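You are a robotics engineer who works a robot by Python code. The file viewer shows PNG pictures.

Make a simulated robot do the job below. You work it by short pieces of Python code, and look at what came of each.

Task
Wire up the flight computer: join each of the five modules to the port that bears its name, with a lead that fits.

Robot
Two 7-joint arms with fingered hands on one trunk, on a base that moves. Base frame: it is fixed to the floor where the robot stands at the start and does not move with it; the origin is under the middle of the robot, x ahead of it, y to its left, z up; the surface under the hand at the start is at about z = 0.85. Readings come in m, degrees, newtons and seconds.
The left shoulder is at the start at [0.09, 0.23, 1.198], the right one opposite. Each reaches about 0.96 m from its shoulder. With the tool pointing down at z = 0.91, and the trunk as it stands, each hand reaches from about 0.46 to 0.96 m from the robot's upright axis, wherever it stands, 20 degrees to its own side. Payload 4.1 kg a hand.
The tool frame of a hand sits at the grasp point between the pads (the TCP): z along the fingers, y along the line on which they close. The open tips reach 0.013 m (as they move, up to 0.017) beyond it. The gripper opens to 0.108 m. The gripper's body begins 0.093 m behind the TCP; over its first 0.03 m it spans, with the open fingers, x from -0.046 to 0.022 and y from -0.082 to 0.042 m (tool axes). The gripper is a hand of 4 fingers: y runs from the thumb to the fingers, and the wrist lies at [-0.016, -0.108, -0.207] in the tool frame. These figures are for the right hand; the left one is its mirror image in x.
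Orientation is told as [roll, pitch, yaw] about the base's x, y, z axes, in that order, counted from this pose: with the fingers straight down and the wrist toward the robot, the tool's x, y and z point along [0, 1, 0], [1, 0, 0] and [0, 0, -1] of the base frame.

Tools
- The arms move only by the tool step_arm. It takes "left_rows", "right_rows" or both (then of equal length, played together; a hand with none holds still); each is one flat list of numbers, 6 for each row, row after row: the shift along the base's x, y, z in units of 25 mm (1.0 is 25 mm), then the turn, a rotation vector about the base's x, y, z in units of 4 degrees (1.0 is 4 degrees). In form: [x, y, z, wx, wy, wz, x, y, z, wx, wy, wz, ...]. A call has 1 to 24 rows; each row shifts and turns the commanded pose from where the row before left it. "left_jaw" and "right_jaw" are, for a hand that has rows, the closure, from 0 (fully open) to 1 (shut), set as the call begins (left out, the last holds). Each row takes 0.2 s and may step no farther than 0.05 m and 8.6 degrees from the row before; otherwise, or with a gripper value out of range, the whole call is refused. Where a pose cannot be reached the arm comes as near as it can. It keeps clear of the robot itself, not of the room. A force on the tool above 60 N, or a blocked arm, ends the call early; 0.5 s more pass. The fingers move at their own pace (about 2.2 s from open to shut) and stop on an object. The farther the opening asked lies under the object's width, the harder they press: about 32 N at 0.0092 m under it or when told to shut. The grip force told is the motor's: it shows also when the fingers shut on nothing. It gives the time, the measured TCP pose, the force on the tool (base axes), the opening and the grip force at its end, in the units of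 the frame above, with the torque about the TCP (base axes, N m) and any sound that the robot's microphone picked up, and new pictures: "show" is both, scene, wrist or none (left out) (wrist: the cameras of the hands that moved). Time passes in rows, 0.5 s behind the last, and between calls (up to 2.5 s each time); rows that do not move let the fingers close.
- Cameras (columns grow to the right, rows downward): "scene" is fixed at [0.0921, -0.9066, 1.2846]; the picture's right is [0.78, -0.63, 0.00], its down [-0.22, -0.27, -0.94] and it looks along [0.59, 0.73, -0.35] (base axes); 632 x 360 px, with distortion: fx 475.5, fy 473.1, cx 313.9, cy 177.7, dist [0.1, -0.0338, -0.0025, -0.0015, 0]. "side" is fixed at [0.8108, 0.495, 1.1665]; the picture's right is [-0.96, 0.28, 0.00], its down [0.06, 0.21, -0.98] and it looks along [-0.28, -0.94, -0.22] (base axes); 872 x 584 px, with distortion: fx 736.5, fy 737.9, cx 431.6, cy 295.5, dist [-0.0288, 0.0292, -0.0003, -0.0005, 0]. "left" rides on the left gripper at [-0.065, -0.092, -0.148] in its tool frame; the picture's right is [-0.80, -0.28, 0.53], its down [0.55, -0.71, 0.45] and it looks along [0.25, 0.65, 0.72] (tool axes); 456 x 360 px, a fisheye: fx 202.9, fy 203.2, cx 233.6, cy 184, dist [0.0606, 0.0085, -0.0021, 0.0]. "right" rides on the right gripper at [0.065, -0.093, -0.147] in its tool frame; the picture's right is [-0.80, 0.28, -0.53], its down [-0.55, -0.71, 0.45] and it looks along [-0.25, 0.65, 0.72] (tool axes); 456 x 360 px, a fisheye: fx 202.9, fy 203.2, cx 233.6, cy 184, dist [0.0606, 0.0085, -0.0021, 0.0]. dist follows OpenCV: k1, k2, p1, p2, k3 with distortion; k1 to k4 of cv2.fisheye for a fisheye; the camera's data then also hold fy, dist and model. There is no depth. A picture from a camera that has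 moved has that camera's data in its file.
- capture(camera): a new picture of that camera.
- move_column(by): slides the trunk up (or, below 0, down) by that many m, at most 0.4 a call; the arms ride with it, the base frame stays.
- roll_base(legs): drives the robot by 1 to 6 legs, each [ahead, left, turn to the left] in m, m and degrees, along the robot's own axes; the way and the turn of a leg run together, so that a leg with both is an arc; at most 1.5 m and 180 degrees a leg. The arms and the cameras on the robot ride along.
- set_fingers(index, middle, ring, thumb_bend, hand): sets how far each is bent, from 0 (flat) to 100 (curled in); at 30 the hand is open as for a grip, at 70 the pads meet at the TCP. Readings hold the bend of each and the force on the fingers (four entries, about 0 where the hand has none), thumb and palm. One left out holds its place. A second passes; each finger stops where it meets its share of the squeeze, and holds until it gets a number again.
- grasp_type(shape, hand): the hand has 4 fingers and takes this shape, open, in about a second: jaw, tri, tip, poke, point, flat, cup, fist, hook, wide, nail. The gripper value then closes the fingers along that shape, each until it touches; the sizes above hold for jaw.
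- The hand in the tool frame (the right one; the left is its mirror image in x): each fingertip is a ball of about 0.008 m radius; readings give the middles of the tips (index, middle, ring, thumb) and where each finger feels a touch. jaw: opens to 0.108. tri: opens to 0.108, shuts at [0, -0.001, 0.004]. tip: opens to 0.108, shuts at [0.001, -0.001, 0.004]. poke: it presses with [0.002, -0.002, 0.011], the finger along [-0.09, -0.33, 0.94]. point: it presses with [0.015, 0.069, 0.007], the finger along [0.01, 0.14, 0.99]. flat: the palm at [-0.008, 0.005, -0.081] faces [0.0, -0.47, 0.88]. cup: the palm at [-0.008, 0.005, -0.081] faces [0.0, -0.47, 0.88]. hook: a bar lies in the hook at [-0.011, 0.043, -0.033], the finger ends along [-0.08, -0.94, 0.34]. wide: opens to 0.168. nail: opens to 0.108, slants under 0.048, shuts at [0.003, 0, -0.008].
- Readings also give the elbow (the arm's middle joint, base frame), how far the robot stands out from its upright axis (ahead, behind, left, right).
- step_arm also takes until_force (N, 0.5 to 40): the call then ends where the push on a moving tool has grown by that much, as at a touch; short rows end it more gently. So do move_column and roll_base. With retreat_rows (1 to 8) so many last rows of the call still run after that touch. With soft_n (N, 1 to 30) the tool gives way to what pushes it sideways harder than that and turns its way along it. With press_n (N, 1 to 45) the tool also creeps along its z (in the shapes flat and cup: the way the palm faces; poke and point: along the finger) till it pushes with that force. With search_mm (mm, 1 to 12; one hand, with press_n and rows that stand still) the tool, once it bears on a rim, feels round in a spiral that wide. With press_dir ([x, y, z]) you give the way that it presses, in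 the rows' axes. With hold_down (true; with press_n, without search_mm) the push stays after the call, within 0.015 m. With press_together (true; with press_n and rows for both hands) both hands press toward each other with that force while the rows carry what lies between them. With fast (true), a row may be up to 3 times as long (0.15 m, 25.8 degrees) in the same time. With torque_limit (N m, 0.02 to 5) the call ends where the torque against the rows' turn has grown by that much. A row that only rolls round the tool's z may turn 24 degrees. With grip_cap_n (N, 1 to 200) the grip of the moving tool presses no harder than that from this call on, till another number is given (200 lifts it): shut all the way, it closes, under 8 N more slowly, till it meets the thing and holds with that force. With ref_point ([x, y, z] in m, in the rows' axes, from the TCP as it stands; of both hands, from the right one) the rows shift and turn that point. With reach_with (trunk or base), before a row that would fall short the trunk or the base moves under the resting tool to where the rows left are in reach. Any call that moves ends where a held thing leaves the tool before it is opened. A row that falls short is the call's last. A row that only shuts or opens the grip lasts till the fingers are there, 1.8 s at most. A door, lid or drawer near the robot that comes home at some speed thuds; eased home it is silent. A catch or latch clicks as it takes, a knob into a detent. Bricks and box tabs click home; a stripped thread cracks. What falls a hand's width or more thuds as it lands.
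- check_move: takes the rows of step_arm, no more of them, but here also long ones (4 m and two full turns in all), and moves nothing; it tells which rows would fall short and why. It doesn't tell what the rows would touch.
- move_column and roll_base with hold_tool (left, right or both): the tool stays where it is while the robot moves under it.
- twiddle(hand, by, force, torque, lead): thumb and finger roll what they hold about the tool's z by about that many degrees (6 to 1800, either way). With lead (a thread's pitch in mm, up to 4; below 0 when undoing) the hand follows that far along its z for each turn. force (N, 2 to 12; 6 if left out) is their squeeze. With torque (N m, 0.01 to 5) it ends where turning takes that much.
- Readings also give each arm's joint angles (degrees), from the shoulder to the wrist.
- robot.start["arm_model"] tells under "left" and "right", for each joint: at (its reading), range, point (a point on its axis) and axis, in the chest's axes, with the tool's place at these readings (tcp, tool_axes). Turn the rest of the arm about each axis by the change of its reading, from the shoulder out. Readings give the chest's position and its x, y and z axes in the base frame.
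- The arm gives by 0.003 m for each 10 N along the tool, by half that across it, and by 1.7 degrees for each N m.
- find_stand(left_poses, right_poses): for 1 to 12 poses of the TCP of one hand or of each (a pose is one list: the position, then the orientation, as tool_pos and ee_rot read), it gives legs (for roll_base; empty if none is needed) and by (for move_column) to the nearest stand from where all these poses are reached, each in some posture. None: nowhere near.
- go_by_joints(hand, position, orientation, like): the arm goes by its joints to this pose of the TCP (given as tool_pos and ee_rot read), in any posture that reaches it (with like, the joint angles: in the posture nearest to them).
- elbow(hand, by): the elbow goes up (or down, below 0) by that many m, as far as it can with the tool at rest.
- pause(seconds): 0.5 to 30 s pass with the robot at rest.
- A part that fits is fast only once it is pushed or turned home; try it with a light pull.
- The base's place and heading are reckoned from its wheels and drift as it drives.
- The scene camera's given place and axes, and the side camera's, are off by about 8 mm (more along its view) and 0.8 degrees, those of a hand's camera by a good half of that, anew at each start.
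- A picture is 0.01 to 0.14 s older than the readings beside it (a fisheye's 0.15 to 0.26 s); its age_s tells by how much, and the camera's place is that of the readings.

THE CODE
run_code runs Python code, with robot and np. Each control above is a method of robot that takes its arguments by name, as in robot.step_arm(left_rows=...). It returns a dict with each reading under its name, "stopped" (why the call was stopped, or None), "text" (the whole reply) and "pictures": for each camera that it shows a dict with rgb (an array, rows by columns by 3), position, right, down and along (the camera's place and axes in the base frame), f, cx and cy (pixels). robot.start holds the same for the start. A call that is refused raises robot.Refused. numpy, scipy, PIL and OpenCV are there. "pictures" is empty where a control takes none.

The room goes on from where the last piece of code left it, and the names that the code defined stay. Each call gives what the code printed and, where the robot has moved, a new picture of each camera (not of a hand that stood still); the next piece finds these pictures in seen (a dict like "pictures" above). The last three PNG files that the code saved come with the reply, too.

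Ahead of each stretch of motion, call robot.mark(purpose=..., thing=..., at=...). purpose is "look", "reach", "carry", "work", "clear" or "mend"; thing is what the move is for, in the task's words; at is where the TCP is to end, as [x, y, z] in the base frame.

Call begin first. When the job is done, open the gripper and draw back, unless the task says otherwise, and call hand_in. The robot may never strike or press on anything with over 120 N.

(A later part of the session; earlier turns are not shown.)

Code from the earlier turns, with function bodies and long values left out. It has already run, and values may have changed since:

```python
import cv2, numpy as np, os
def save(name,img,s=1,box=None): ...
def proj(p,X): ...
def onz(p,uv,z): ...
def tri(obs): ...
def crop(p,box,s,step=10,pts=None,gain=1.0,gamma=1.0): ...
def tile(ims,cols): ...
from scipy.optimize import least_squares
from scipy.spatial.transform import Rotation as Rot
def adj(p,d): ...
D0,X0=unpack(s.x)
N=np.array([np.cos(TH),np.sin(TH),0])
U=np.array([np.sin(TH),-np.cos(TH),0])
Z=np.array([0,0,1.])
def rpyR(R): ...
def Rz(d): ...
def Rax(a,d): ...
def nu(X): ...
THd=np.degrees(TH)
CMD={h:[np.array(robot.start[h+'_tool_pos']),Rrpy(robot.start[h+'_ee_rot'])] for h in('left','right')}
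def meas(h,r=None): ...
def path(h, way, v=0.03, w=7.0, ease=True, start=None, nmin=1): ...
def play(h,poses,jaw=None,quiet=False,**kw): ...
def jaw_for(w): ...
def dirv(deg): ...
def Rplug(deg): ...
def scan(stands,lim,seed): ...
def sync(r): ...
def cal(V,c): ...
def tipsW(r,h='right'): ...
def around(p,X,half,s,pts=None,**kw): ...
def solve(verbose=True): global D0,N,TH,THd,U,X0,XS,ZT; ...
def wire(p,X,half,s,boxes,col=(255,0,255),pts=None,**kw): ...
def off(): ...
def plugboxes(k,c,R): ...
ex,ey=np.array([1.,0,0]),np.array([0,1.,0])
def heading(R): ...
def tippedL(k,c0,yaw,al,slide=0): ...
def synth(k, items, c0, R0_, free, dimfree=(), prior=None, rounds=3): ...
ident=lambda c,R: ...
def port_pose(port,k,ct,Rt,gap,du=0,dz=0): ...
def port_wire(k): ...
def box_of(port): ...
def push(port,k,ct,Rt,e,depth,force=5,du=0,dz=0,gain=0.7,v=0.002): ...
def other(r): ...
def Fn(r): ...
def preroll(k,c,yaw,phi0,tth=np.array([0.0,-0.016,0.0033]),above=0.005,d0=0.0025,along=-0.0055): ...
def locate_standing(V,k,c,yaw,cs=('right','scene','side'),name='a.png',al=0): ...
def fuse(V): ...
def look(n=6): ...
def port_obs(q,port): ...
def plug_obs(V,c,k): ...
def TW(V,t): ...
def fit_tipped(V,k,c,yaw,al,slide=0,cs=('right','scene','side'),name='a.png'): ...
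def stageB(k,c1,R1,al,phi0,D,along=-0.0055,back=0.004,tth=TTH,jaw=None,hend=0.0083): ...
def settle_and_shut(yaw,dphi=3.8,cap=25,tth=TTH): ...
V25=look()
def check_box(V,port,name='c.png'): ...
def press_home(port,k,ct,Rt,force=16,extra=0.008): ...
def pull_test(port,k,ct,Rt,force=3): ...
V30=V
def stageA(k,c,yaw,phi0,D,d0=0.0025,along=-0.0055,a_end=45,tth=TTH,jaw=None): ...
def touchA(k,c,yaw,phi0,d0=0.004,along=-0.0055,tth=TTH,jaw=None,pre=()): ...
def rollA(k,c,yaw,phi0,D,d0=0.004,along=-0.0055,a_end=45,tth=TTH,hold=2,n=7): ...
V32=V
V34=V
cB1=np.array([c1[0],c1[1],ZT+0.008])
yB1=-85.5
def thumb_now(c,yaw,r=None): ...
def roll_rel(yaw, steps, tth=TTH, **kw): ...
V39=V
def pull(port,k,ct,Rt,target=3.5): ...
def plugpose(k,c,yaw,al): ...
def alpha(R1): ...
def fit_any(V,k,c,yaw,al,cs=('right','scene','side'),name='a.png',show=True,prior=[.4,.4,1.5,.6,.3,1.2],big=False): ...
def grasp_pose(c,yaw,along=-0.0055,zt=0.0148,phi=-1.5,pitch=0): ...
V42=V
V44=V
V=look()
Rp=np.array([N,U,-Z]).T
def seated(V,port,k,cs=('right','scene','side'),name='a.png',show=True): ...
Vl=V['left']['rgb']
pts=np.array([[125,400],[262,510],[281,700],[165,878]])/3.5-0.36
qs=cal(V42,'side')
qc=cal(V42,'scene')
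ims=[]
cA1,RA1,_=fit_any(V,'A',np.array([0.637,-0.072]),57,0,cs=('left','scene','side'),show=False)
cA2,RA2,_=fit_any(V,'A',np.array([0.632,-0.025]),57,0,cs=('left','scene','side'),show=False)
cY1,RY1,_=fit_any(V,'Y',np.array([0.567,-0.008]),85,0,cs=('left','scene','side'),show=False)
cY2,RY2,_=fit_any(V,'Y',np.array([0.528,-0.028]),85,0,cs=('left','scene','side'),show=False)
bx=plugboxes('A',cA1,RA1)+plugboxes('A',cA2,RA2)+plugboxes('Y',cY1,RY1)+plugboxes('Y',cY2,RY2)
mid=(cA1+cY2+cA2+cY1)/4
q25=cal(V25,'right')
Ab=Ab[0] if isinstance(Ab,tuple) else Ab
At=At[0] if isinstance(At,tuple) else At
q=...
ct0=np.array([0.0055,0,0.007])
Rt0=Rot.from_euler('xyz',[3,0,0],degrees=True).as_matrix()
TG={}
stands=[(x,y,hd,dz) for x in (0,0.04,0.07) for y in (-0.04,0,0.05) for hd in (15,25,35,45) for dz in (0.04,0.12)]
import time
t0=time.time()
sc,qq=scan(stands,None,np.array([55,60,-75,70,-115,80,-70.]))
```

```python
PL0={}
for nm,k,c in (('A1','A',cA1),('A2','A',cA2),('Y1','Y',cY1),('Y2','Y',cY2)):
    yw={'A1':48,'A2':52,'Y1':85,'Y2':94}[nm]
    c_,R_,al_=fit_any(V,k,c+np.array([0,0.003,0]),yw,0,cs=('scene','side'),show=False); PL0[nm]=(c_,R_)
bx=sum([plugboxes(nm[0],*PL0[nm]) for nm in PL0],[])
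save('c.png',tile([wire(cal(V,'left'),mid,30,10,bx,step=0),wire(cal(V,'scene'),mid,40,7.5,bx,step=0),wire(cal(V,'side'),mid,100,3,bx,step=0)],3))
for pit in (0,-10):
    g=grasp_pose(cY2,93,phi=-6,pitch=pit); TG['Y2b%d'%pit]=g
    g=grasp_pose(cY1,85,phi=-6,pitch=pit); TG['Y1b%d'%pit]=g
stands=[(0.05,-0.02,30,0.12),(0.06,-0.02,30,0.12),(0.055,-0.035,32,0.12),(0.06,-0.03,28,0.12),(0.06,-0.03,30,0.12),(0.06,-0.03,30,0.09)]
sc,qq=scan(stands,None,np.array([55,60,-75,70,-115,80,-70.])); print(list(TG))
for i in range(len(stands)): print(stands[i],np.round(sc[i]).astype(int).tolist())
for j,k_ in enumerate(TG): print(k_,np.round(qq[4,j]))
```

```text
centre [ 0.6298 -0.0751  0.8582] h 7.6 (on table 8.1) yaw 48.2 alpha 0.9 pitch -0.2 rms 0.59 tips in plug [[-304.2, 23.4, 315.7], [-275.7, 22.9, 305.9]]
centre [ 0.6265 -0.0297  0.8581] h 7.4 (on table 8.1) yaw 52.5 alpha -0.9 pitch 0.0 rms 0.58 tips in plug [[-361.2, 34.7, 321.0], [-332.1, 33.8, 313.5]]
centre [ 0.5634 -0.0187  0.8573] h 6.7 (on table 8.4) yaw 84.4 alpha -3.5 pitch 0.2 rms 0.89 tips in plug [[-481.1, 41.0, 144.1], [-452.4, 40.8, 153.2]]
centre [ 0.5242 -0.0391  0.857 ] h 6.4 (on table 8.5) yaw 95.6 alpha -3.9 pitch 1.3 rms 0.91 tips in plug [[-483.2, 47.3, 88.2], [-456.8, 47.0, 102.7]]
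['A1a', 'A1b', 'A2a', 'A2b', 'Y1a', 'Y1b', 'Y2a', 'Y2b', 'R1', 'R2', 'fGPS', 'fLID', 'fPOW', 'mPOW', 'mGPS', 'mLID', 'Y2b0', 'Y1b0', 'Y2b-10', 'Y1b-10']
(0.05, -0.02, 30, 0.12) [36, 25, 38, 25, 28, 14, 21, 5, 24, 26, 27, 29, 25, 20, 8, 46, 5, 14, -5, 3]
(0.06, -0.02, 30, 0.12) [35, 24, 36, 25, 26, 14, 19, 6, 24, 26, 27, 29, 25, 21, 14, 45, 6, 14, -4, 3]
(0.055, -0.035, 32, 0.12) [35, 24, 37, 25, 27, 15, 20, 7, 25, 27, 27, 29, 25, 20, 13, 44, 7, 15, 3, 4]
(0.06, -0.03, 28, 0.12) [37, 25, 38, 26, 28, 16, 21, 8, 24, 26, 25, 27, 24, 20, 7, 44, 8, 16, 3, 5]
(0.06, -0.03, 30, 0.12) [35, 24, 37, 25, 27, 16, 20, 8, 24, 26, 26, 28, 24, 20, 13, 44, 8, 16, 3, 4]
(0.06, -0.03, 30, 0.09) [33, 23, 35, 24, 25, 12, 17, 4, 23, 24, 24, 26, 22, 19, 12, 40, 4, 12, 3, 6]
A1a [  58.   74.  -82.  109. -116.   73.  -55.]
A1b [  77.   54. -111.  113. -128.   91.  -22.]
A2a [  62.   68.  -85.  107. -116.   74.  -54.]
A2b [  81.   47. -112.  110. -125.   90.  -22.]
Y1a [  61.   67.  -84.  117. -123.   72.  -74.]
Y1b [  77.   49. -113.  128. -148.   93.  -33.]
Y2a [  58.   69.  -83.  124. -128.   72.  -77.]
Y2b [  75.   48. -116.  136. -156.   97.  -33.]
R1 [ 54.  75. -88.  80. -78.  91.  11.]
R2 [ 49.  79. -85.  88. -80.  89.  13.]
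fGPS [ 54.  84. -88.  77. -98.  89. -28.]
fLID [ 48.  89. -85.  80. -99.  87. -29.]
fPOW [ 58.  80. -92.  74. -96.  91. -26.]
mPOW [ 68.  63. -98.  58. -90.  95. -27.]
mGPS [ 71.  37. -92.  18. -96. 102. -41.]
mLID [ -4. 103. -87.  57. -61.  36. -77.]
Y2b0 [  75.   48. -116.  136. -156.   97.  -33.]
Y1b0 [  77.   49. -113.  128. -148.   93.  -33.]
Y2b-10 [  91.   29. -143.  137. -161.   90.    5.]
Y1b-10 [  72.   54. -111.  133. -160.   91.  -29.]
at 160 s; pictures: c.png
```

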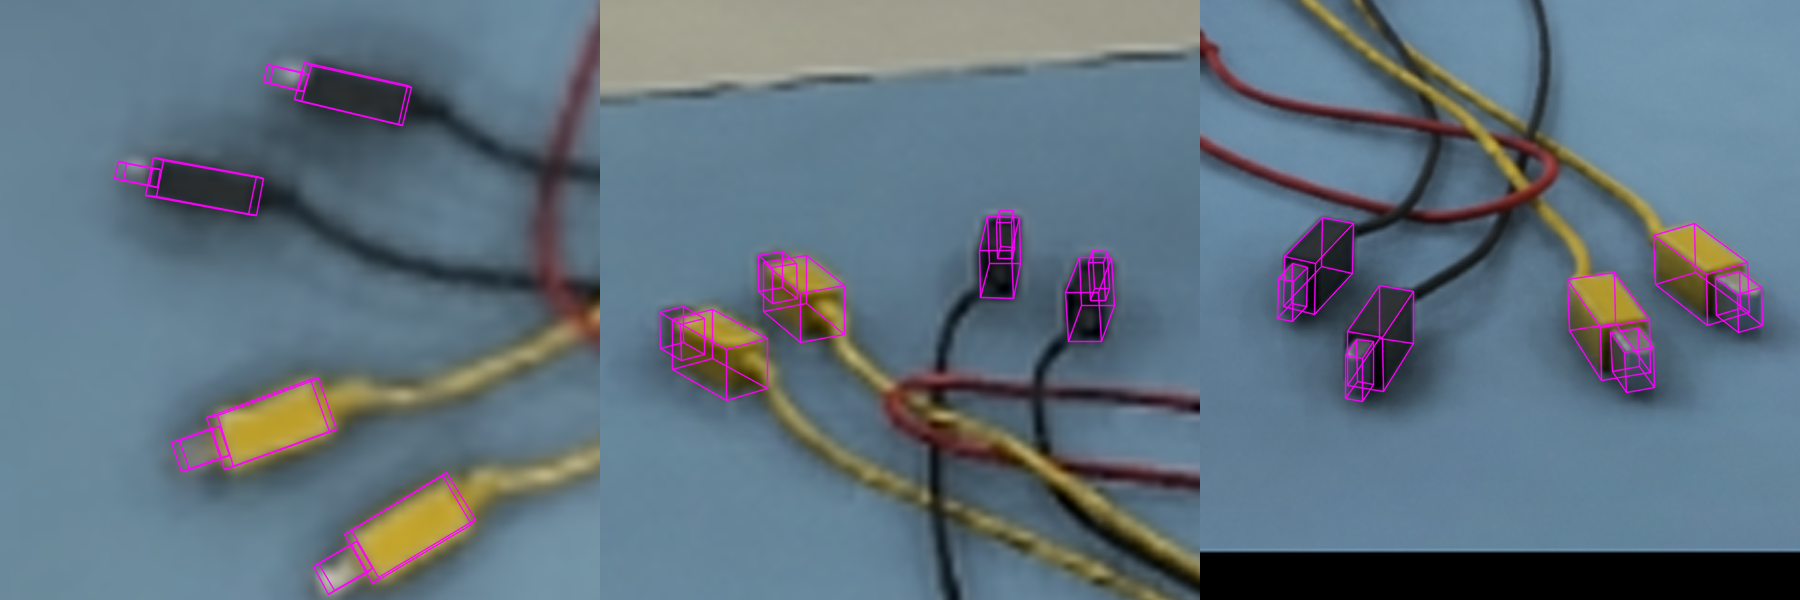

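```python
VOLD=V
cA1,RA1=PL0['A1']; yA1=heading(RA1)
tgt=preroll('A',cA1,yA1,21,d0=0.0025); hov=(tgt[0]+Z*0.05,Rax(dirv(yA1),12)@Rplug(yA1))
Tb=np.array([0.060,-0.026,0]); pre=(Rz(-31)@(hov[0]-Tb),Rz(-31)@hov[1]); print(pre[0],rpyR(pre[1]))
p,R=CMD['right']; p1=p+N*0.0009
robot.mark(purpose='clear',thing='CAMERA lead plug in the flight computer',at=[float(v) for v in p1+Z*0.03-N*0.012])
r=play('right',[(p1,R)]*2,jaw=jaw_for(0.027),grip_cap_n=4,quiet=True); print(r['right_width'],Fn(r),other(r))
robot.mark(purpose='reach',thing='GPS lead plug',at=[float(v) for v in tgt[0]])
ps=path('right',[(p1+Z*0.032-N*0.010,R),(pre[0]+Z*0.005,pre[1])],v=0.03,w=7)
r=play('right',ps)
Vpre=look()
r=robot.roll_base(legs=[[0.056,-0.036,31]]); sync(r); print(r['text'])
V=look(); V47=V
```

```text
[ 0.4619 -0.3502  0.927 ] [  0.      12.     -72.8165]
0.028 [-0.3  0.9 -0.4] []
t 164.5 stopped None | pos [0.4651, -0.3513, 0.9323] nu [0.5698 0.1227 0.9323] rot [0.4, 12.1, -72.8] | err mm [ 3.2 -1.1  0.3]
   F [-0.1, 0.8, 0.2] T [0.01, 0.04, -0.01] w 0.0278 grip 0.0 ff [0.1, 0.0, 0.0, 0.1, 0.1, 0.1] tips [[-0.0007, 0.0212, 0.0034], [-0.0091, -0.0042, -0.0516], [-0.027, -0.0083, -0.0598], [-0.0009, -0.0222, 0.0037]] q [45.9, 74.0, -59.0, 119.2, -123.5, 95.2, -51.6]
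   extra {"right joints allow a turn about the tool's z of": [260.0, -80.0]}
clock: 166.8
left_tool_pos: [0.6651, 0.2862, 1.2845]
left_ee_rot: [0.2, 0.2, 30.5]
left_contact_force: [0.4, -0.1, -0.5]
left_wrist_torque: [-0.03, -0.03, -0.03]
left_width: 0.1073
left_finger_force: 0.1
left_shape: jaw
left_bend: [30.0, 30.0, 30.0, 30.0]
left_finger forces: [0.0, 0.1, 0.0, 0.1, 0.0, 0.0]
left_fingertips: [[-0.0096, 0.0609, 0.0042], [0.0099, 0.0611, 0.004], [0.0278, 0.0617, 0.0001], [0.0065, -0.0605, 0.0022]]
left_joint angles: [115.5, 37.1, -87.1, 75.9, -93.6, 74.4, -114.7]
left_elbow: [0.2878, 0.4345, 1.5069]
right_tool_pos: [0.6402, -0.0868, 0.9329]
right_ee_rot: [0.3, 12.2, -42.5]
right_contact_force: [0.6, 0.2, -0.4]
right_wrist_torque: [0.03, 0.0, 0.03]
right_width: 0.0278
right_finger_force: 0.0
right_shape: tip
right_bend: [59.0, 93.0, 95.0, 59.0]
right_finger forces: [0.0, 0.0, 0.0, 0.0, 0.0, 0.1]
right_fingertips: [[-0.0007, 0.0212, 0.0034], [-0.0091, -0.0042, -0.0516], [-0.027, -0.0083, -0.0598], [-0.0009, -0.0222, 0.0037]]
right_joint angles: [45.9, 74.0, -59.0, 119.2, -123.4, 95.3, -51.6]
right_elbow: [0.5819, -0.3845, 1.2442]
trunk travel left (down, up): [-0.799, 0.141]
robot x, y, heading: [0.0611, -0.0186, 30.7]
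stands out: [0.756, 0.289, 0.353, 0.646]
chest position: [0.0693, -0.0181, 1.291]
chest axes: [[0.862, 0.5068, -0.0047], [-0.5068, 0.862, 0.0014], [0.0047, 0.0012, 1.0]]
at 167 s; pictures: scene, right, left, side
```

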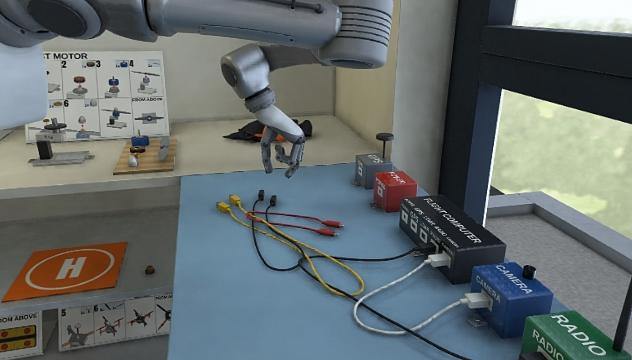

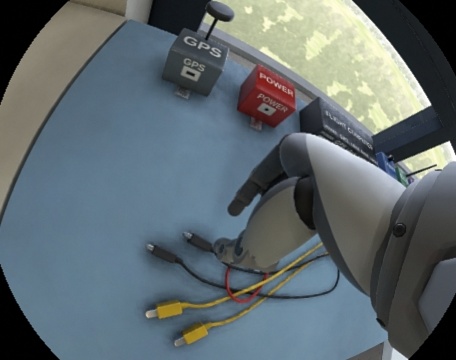

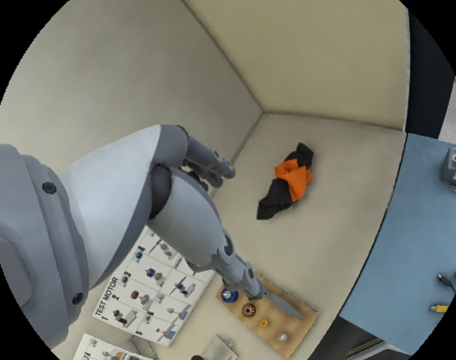

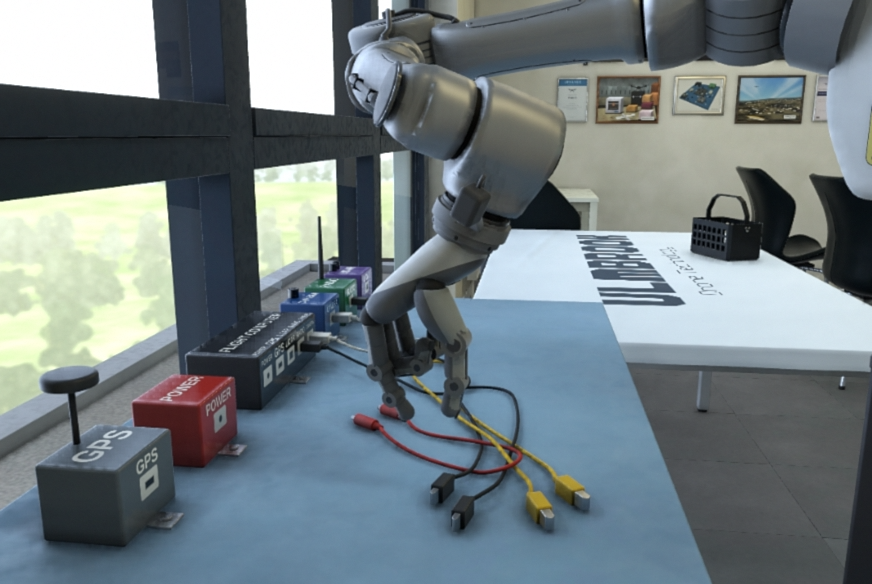

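```python
q=cal(V,'right'); OBS=[]
for port in ('mGPS','mPOW'):
    uv,du,dz,s_=port_obs(q,port); print(port,uv,'du,dz mm %.1f %.1f score %.2f'%(du*1000,dz*1000,s_)); OBS.append((X0[port],uv))
for nm in PL0:
    c_,R_=PL0[nm]; k=nm[0]
    c1,R1,dim,inf=synth(k,[(V,'right',1.5,ident)],c_,R_,[('t',ex),('t',ey),('r',Z)],prior=[.2,.2,.7],rounds=6)
    print(nm,np.round((c1-c_)*1000,1),'dyaw %.1f'%(heading(R1)-heading(R_)),'rms %.2f'%inf['rms']); OBS.append((c_,proj(q,c1)))
bx=sum([plugboxes(nm[0],*PL0[nm]) for nm in PL0],[]); T=tipsW(V['r'])
save('a.png',tile([wire(q,(PL0['A1'][0]+PL0['Y2'][0])/2,75,5,bx,step=0),wire(q,(X0['mGPS']+X0['mPOW'])/2,75,5,port_wire('mGPS')+port_wire('mPOW')+[box_of('mGPS'),box_of('mPOW')],step=0)],2))
save('b.png',tile([around(cal(V,'side'),T[[0,3]].mean(0),45,9,pts=T[[0,3]]),around(cal(V,'scene'),T[[0,3]].mean(0),27,15,pts=T[[0,3]])],2))
seated(V,'fCAM','W',cs=('scene','side'),name='c.png');
```

```text
mGPS [190.2487  73.3823] du,dz mm 4.3 1.5 score 0.96
mPOW [266.2182 109.0712] du,dz mm 2.5 1.0 score 0.97
A1 [-0.3 -2.9  0. ] dyaw -1.1 rms 0.70
A2 [ 0.3 -2.   0. ] dyaw -1.0 rms 0.65
Y1 [ 0.  -1.7  0. ] dyaw 0.3 rms 1.12
Y2 [-0.3 -1.8  0. ] dyaw -0.8 rms 1.16
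fCAM gap 0.0 mm u,z [ 0.1 -0.1] angles [-0.   1.2 -1.1] rms 0.85 [0.11 0.12 0.06 0.17 0.12]
at 167 s; pictures: a.png, b.png, c.png
```

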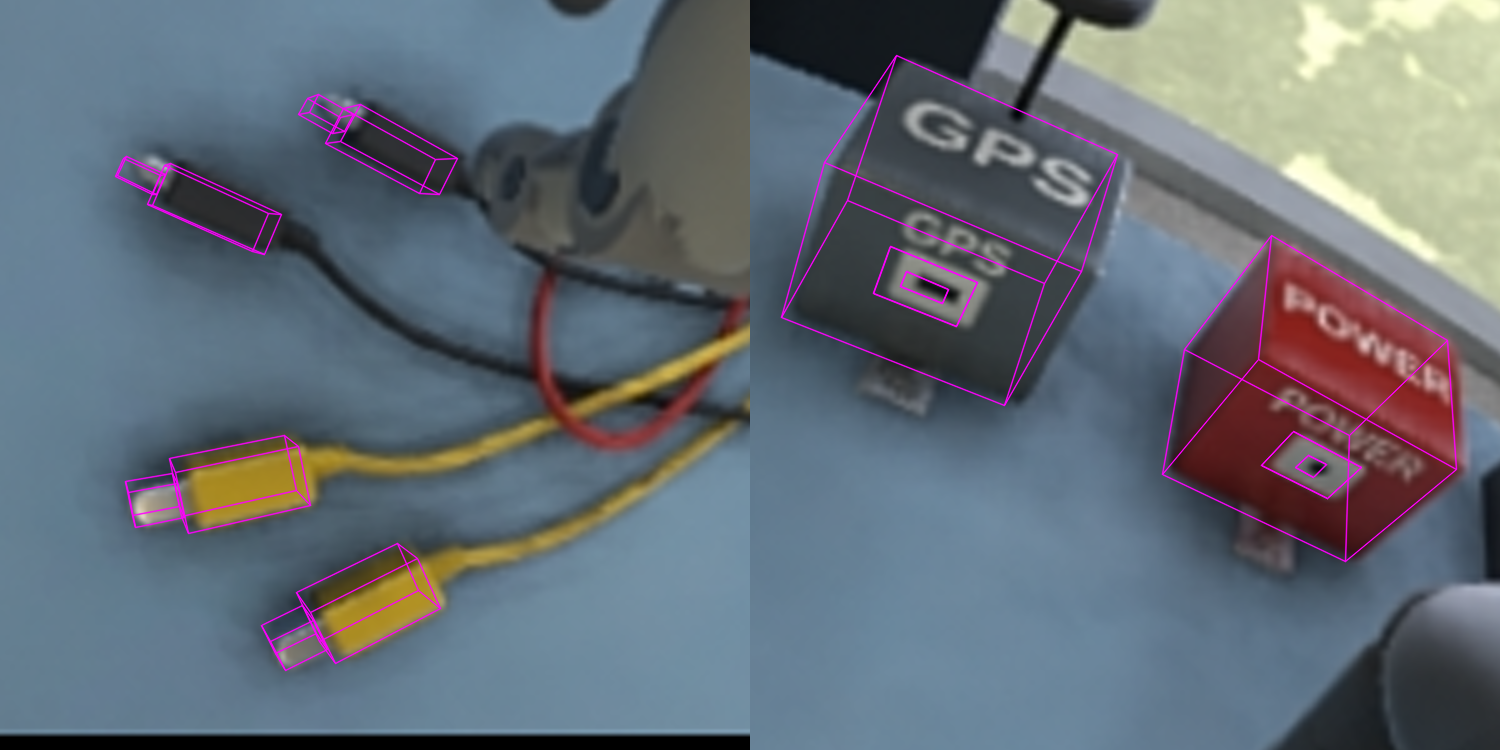

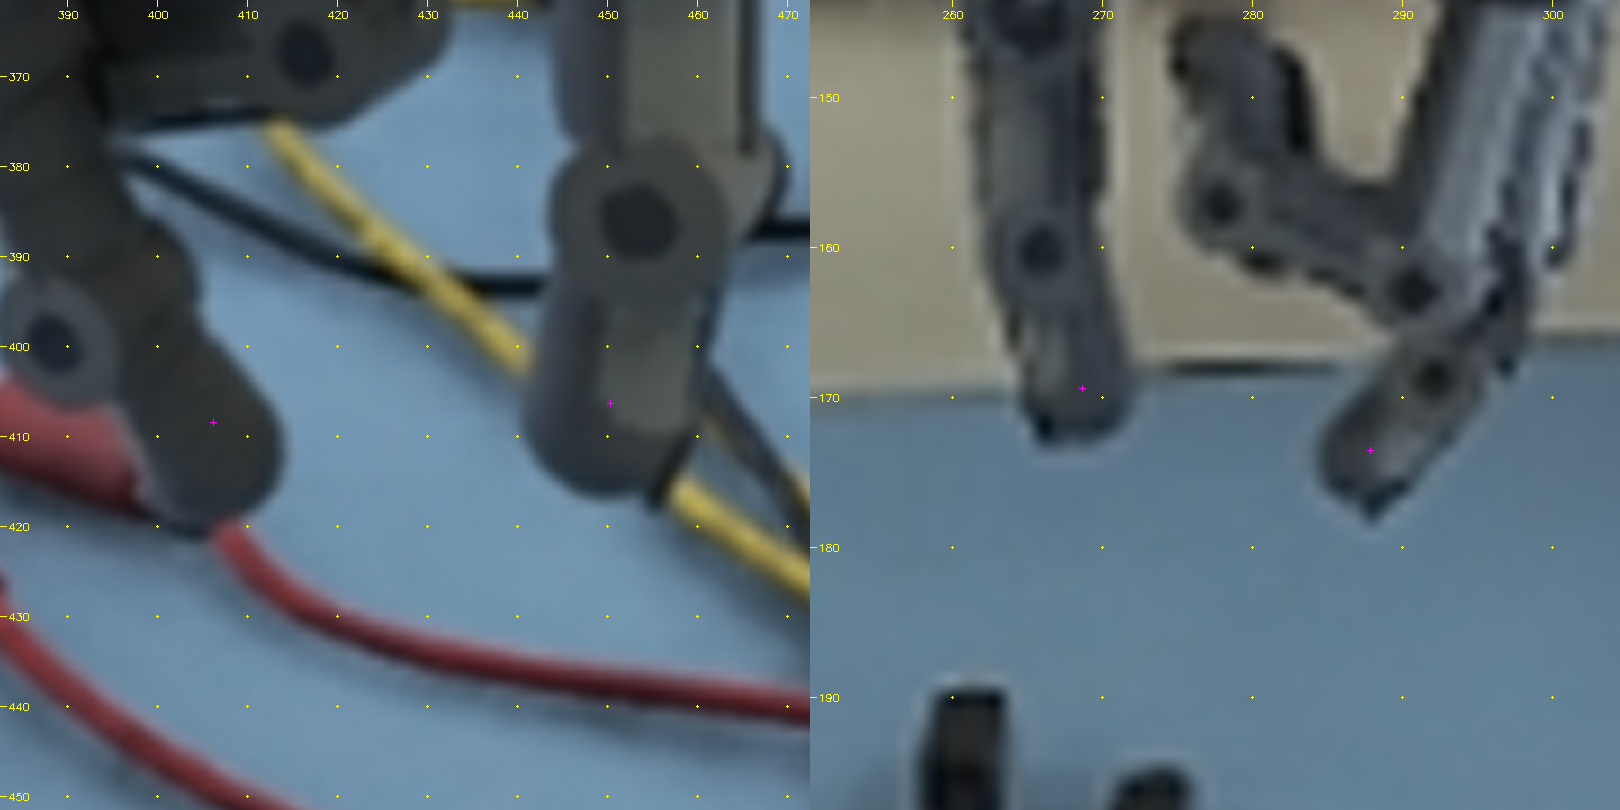

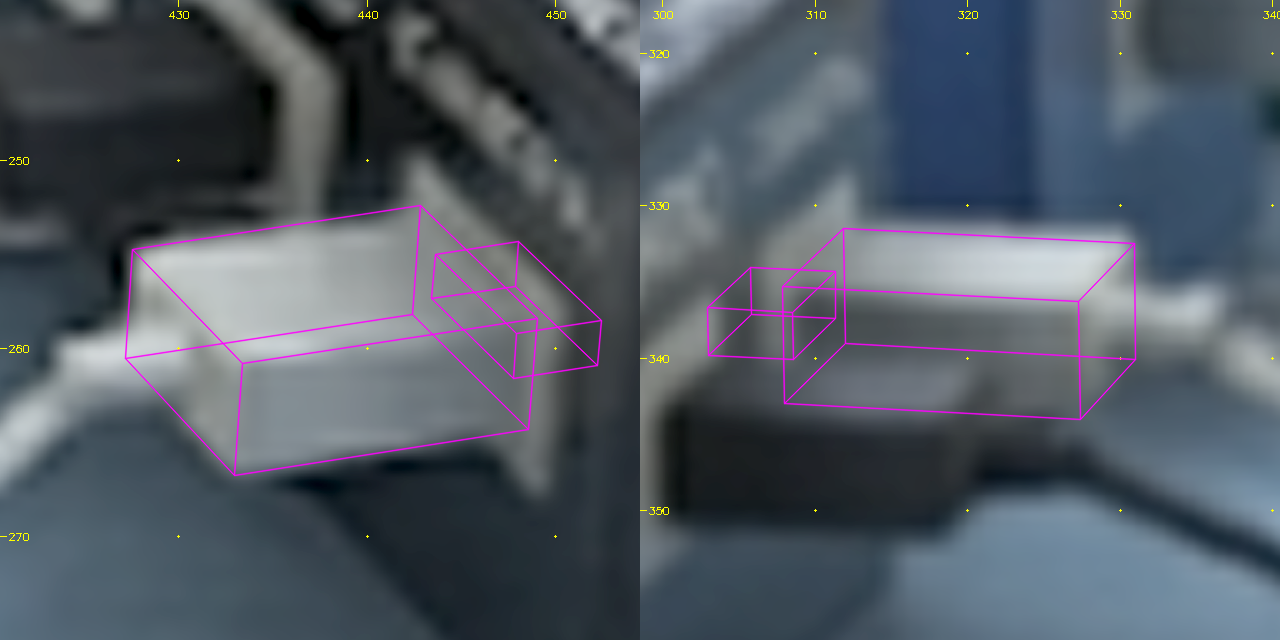

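```python
def Tapply(x,X): return (np.asarray(X))@Rz(x[2]).T+np.array([x[0],x[1],0])*0.001
EXTRA=[(cal(V,'side'),T[0],(405.6,410.0)),(cal(V,'side'),T[3],(450.2,407.5)),(cal(V,'scene'),T[0],(287.6,173.6)),(cal(V,'scene'),T[3],(268.4,169.3))]
def resT(x):
    qq_=adj(q,np.r_[x[3:6]*0.001,np.radians(x[6:9])]); r=[]
    for X,uv in OBS: r+=list((proj(qq_,Tapply(x,X))-uv)/0.4)
    for qf,Xr,uv in EXTRA:
        Xt=(Xr-np.array([x[0],x[1],0])*0.001)@Rz(x[2]); r+=list((proj(qf,Xt)-uv)/1.0)
    return np.r_[r,x[:2]/3,x[2]/0.4,x[3:6]/0.6,x[6:9]/0.15]
s=least_squares(resT,np.zeros(9)); print(np.round(s.x,2),np.round(np.sqrt(np.diag(np.linalg.inv(s.jac.T@s.jac)))[:3],2),np.round(s.fun,1))
for port in ('mGPS','fGPS','mLID'): print(port,np.round(nu(Tapply(s.x,X0[port])-X0[port])*1000,1))
print('A1',np.round((Tapply(s.x,PL0['A1'][0])-PL0['A1'][0])*1000,1))
X0_old={k:v.copy() for k,v in X0.items()}; N_old,U_old,THd_old=N.copy(),U.copy(),THd
def setTF(x):
    global TF,X0,N,U,THd,Rp
    TF=np.array(x[:3],float); X0={k:Tapply(TF,v) for k,v in X0_old.items()}; N=Rz(TF[2])@N_old; U=Rz(TF[2])@U_old; THd=THd_old+TF[2]; Rp=np.array([N,U,-Z]).T
def cal(V,c):
    q=adj(V[c],D0[c])
    if c in('scene','side') and V['r']['clock']>165:
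        q['position']=Tapply(TF,q['position'])
        for k_ in('right','down','along'): q[k_]=Rz(TF[2])@q[k_]
    return q
setTF(s.x); STAND=(0.0611,-0.0186,30.7,0.12)
cA1,yA1=locate_standing(V,'A',Tapply(TF,PL0['A1'][0]),48)
# size of the yellow plug
for nm in ('Y1','Y2'):
    c_,R_=plugpose('Y',Tapply(TF,PL0[nm][0]),heading(PL0[nm][1]),0)
    c1,R1,dim,inf=synth('Y',[(V,n_,1.5 if n_=='right' else 1,ident) for n_ in('right','scene','side')],c_,R_,[('t',ex),('t',ey),('t',Z),('r',Z)],dimfree=(0,1,2,3,4,5),prior=[.3]*10,rounds=5)
    print(nm,c1,'h %.1f'%((c1[2]-ZT)*1000),heading(R1),np.round(dim*1000,1),inf['rms']); save('b.png' if nm=='Y1' else 'c.png',inf['img'],1.5)
```

```text
[-0.31  0.93 -0.3  -0.02  0.35  0.14  0.03  0.01  0.06] [0.55 1.64 0.14] [-1.  -0.4  0.8  0.7 -0.9  0.1  0.8  0.5  0.5 -0.2 -0.2 -0.4  0.5 -0.5  0.3 -0.2 -0.1 -0.4 -0.  -0.2 -0.1  0.3 -0.7 -0.   0.6  0.2  0.2  0.1  0.4]
mGPS [ 0.7  3.6 -0. ]
fGPS [-0.9  3.6 -0. ]
mLID [-3.4  3.6 -0. ]
A1 [-0.7 -2.3 -0. ]
plug [ 0.6291 -0.0774  0.8586] yaw 47.8 [ 0.04  0.03 -0.05] rms 0.67 | tips (along, toward thumb, height) mm [[-0.5, -35.1, 74.7], [-0.5, 7.4, 83.6]]
Y1 [ 0.5635 -0.021   0.8589] h 8.2 84.35256836511294 [27.3 12.2 13.4 12.8  9.1  8.3] 0.8932803188651167
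Y2 [ 0.5243 -0.0411  0.8586] h 8.0 95.36824995977561 [27.4 12.2 13.3 12.8  9.9  9. ] 0.9012184291021627
at 167 s; pictures: a.png, b.png, c.png
```

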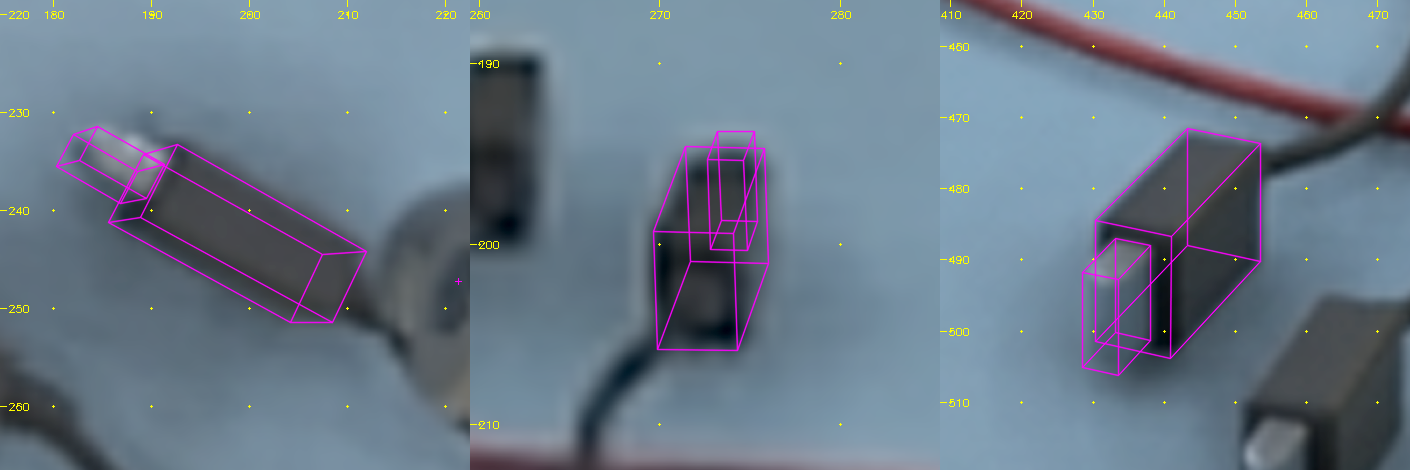

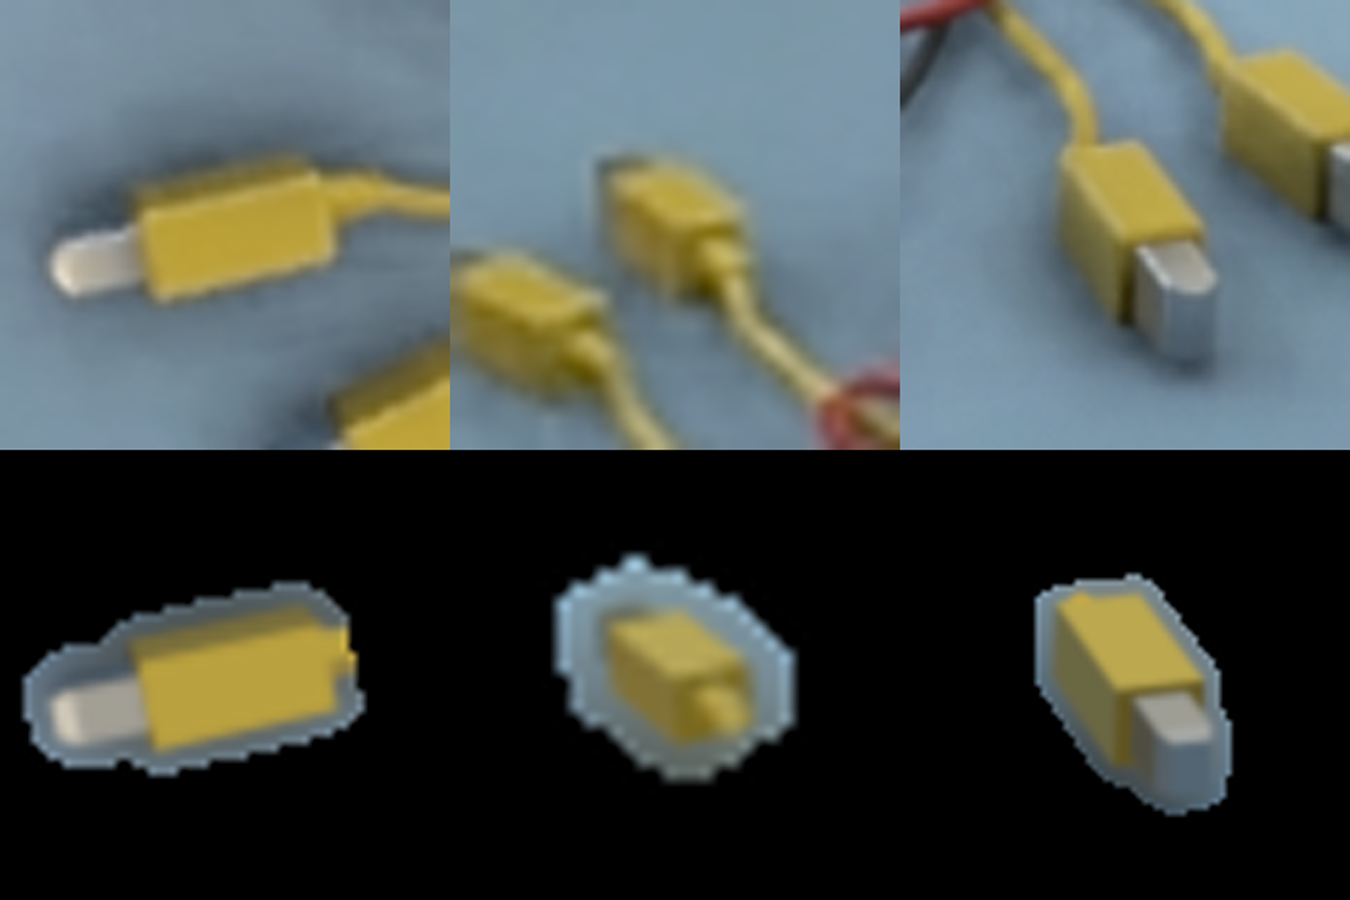

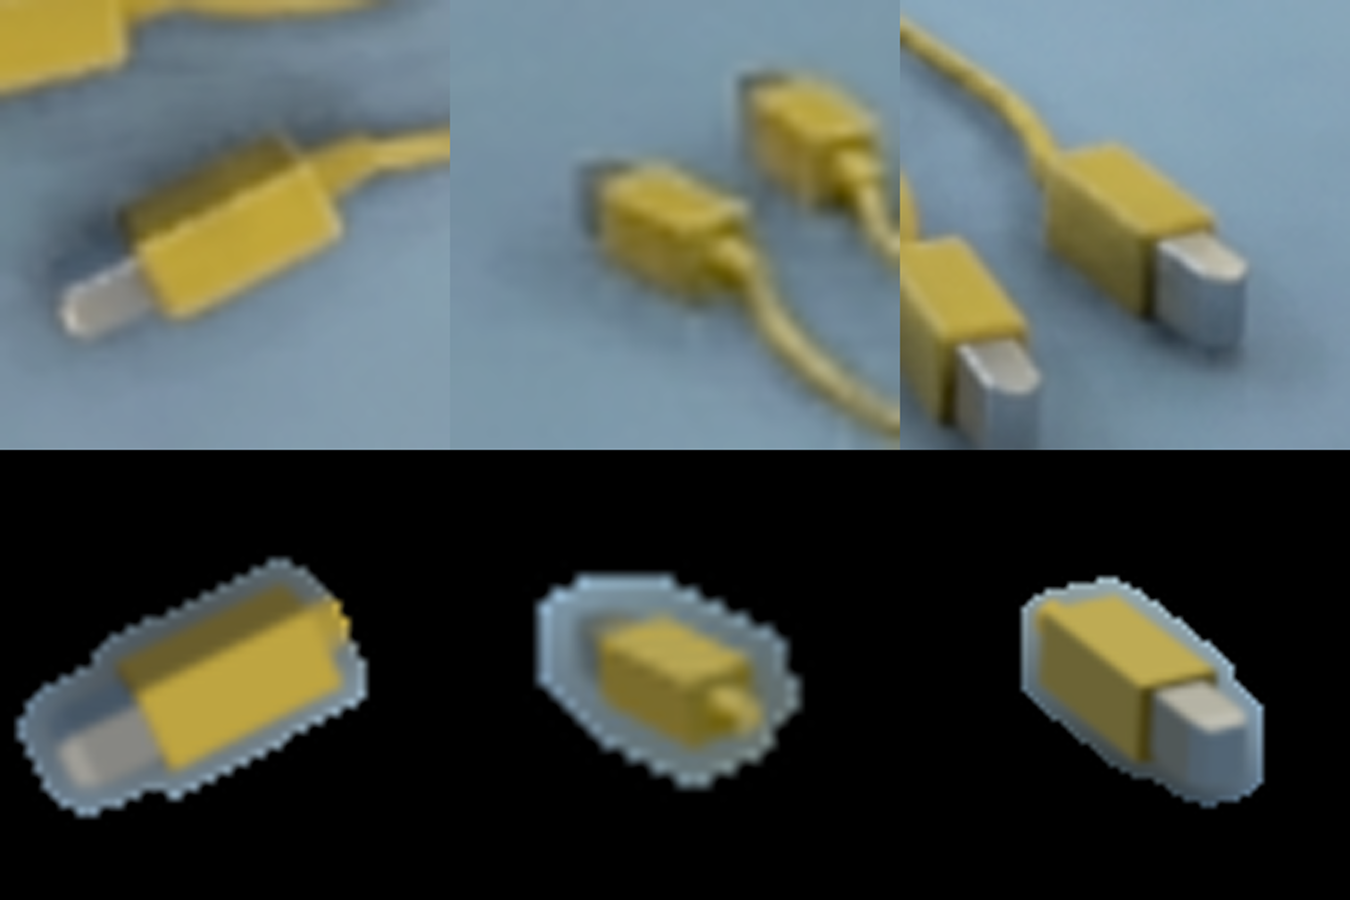

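```python
tgt=preroll('A',cA1,yA1,20,d0=0.0028,above=0.0035)
r=play('right',path('right',[(tgt[0]+Z*0.012,tgt[1]),tgt],v=0.012,w=4),jaw=jaw_for(0.0135),grip_cap_n=4)
V=look(); V48=V
cA1,yA1=locate_standing(V,'A',cA1,yA1)
for cs in (('right',),('scene','side')):
    c_,R_=tippedL('A',cA1,yA1,0)
    c2,R2,dim,inf=synth('A',[(V,n_,1.5,ident) for n_ in cs],c_,R_,[('t',ex),('t',ey),('r',Z)],rounds=5)
    print(cs,c2,heading(R2),inf['rms'],thumb_now(c2,yA1))
print(off())
```

```text
t 169.1 stopped None | pos [0.6369, -0.0911, 0.8765] nu [ 0.615  -0.1888  0.8765] rot [-0.2, 19.9, -42.0] | err mm [ 1.1 -0.3  0.7]
   F [-0.7, 0.3, 0.9] T [0.05, -0.02, -0.02] w 0.0139 grip 0.0 ff [0.1, 0.1, 0.1, 0.1, 0.0, 0.1] tips [[0.0005, 0.014, 0.0041], [-0.0087, -0.0041, -0.0504], [-0.0272, -0.0075, -0.0597], [0.0002, -0.0151, 0.0032]] q [39.7, 73.6, -59.6, 112.9, -122.3, 83.5, -56.7]
   extra {"right joints allow a turn about the tool's z of": [270.0, -70.0]}
plug [ 0.6291 -0.0774  0.8586] yaw 46.8 [-0.04 -0.   -0.35] rms 0.74 | tips (along, toward thumb, height) mm [[-4.1, -26.7, 17.8], [-4.9, 0.3, 28.5]]
('right',) [ 0.6313 -0.0781  0.8586] 46.35738304499126 0.7427913525842113 [[-5.0, -24.7, 17.8], [-5.9, 2.4, 28.5]]
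('scene', 'side') [ 0.6292 -0.0769  0.8586] 47.39808512632009 0.9179181636000269 [[-4.5, -27.0, 17.8], [-5.4, 0.0, 28.5]]
[ 0.0009 -0.0003  0.0013]
at 169 s; pictures: scene, right, side, a.png
```

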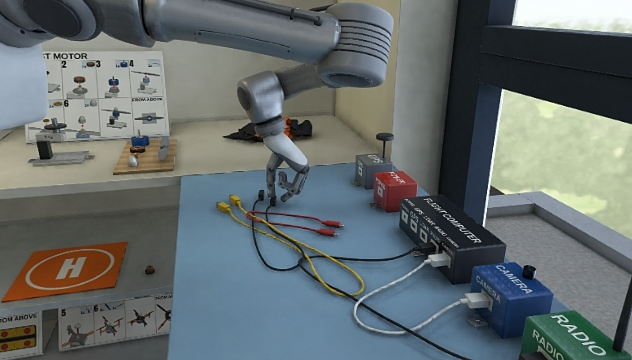

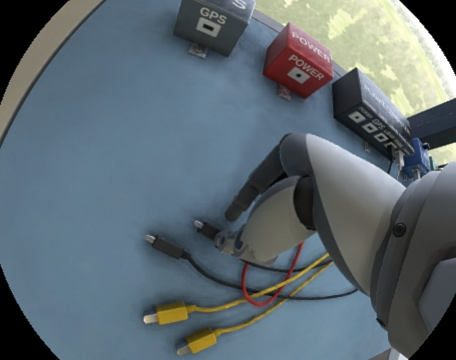

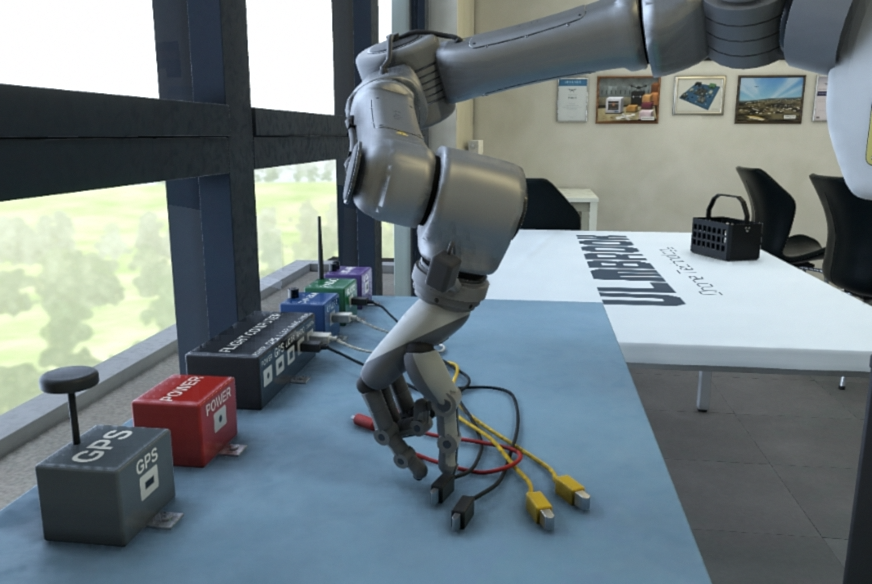

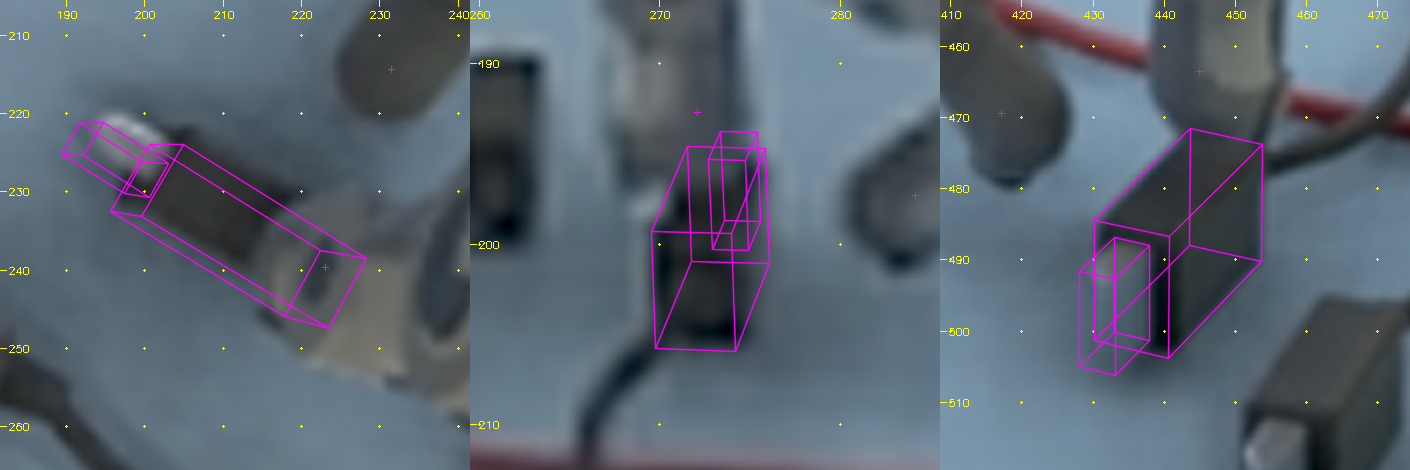

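```python
def touch_down(yaw,side=0.0,along=0.0,drop=0.009,force=2.5):
    p,R=CMD['right']; a=dirv(yaw); p1=p+np.cross(Z,a)*side+a*along-Z*0.001
    r=play('right',[(p1,R)]+path('right',[(p1-Z*drop,R)],v=0.0015,start=(p1,R),ease=False),until_force=force,quiet=True); CMD['right'][1]=R
    print('touch:',bool(r['stopped']),'F',r['right_contact_force'],r['right_finger forces'],r.get('right_touch'),r['right_fingertips'][0],r['right_fingertips'][3]); return r
def both_views(V,k,c,yaw):
    out=[]
    for cs in (('right',),('scene','side')):
        c_,R_=tippedL(k,c,yaw,0)
        c2,R2,dim,inf=synth(k,[(V,n_,1.5,ident) for n_ in cs],c_,R_,[('t',ex),('t',ey),('r',Z)],rounds=5)
        print(cs,c2,'yaw %.1f rms %.2f'%(heading(R2),inf['rms']),thumb_now(c2,yaw)); out.append(c2)
    return out
robot.mark(purpose='work',thing='GPS lead plug (roll it flat to grip it)',at=[float(v) for v in cA1+np.cross(Z,dirv(yA1))*0.011+Z*0.006])
r=touch_down(yA1,side=0.0005)
V=look(); V49=V
cA1,yA1=locate_standing(V,'A',cA1,yA1); both_views(V,'A',cA1,yA1)
both_views(V34,'B',cB1,yB1); print('(B1 at its good start, tips are for the present pose, ignore)'); 
c_,R_=tippedL('B',cB1,yB1,0); c2,R2,_,_=synth('B',[(V34,'right',1.5,ident)],c_,R_,[('t',ex),('t',ey),('r',Z)],rounds=5); print('B1 good start',thumb_now(c2,yB1,V34['r']))
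c2,R2,_,_=synth('B',[(V32,'right',1.5,ident)],c_,R_,[('t',ex),('t',ey),('r',Z)],rounds=5); print('B1 bad start',thumb_now(c2,yB1,V32['r']))
```

```text
touch: True F [-1.2, -1.4, 1.8] [0.0, 0.1, 0.0, 0.0, 1.9, 0.0] [None, None, None, [0.0002, -0.0126, 0.0101]] [0.0005, 0.014, 0.0041] [0.0002, -0.0151, 0.0032]
plug [ 0.629  -0.0776  0.8586] yaw 46.8 [-0.08 -0.18  0.01] rms 0.71 | tips (along, toward thumb, height) mm [[-3.6, -26.5, 12.8], [-4.6, 0.6, 23.6]]
('right',) [ 0.6302 -0.0788  0.8586] yaw 46.5 rms 0.71 [[-3.6, -24.8, 12.8], [-4.5, 2.2, 23.6]]
('scene', 'side') [ 0.6291 -0.0768  0.8586] yaw 47.9 rms 0.92 [[-4.2, -26.9, 12.8], [-5.2, 0.1, 23.6]]
('right',) [ 0.5631 -0.4784  0.8586] yaw -87.0 rms 0.83 [[-372.4, 112.3, 12.8], [-391.8, 93.4, 23.6]]
('scene', 'side') [ 0.5625 -0.478   0.8586] yaw -85.6 rms 0.93 [[-372.0, 112.8, 12.8], [-391.4, 94.0, 23.6]]
(B1 at its good start, tips are for the present pose, ignore)
B1 good start [[-3.6, -26.5, 10.1], [-4.3, 1.2, 23.4]]
B1 bad start [[-4.5, -28.6, 12.0], [-5.6, 0.1, 23.6]]
at 171 s; pictures: scene, right, side, a.png
```

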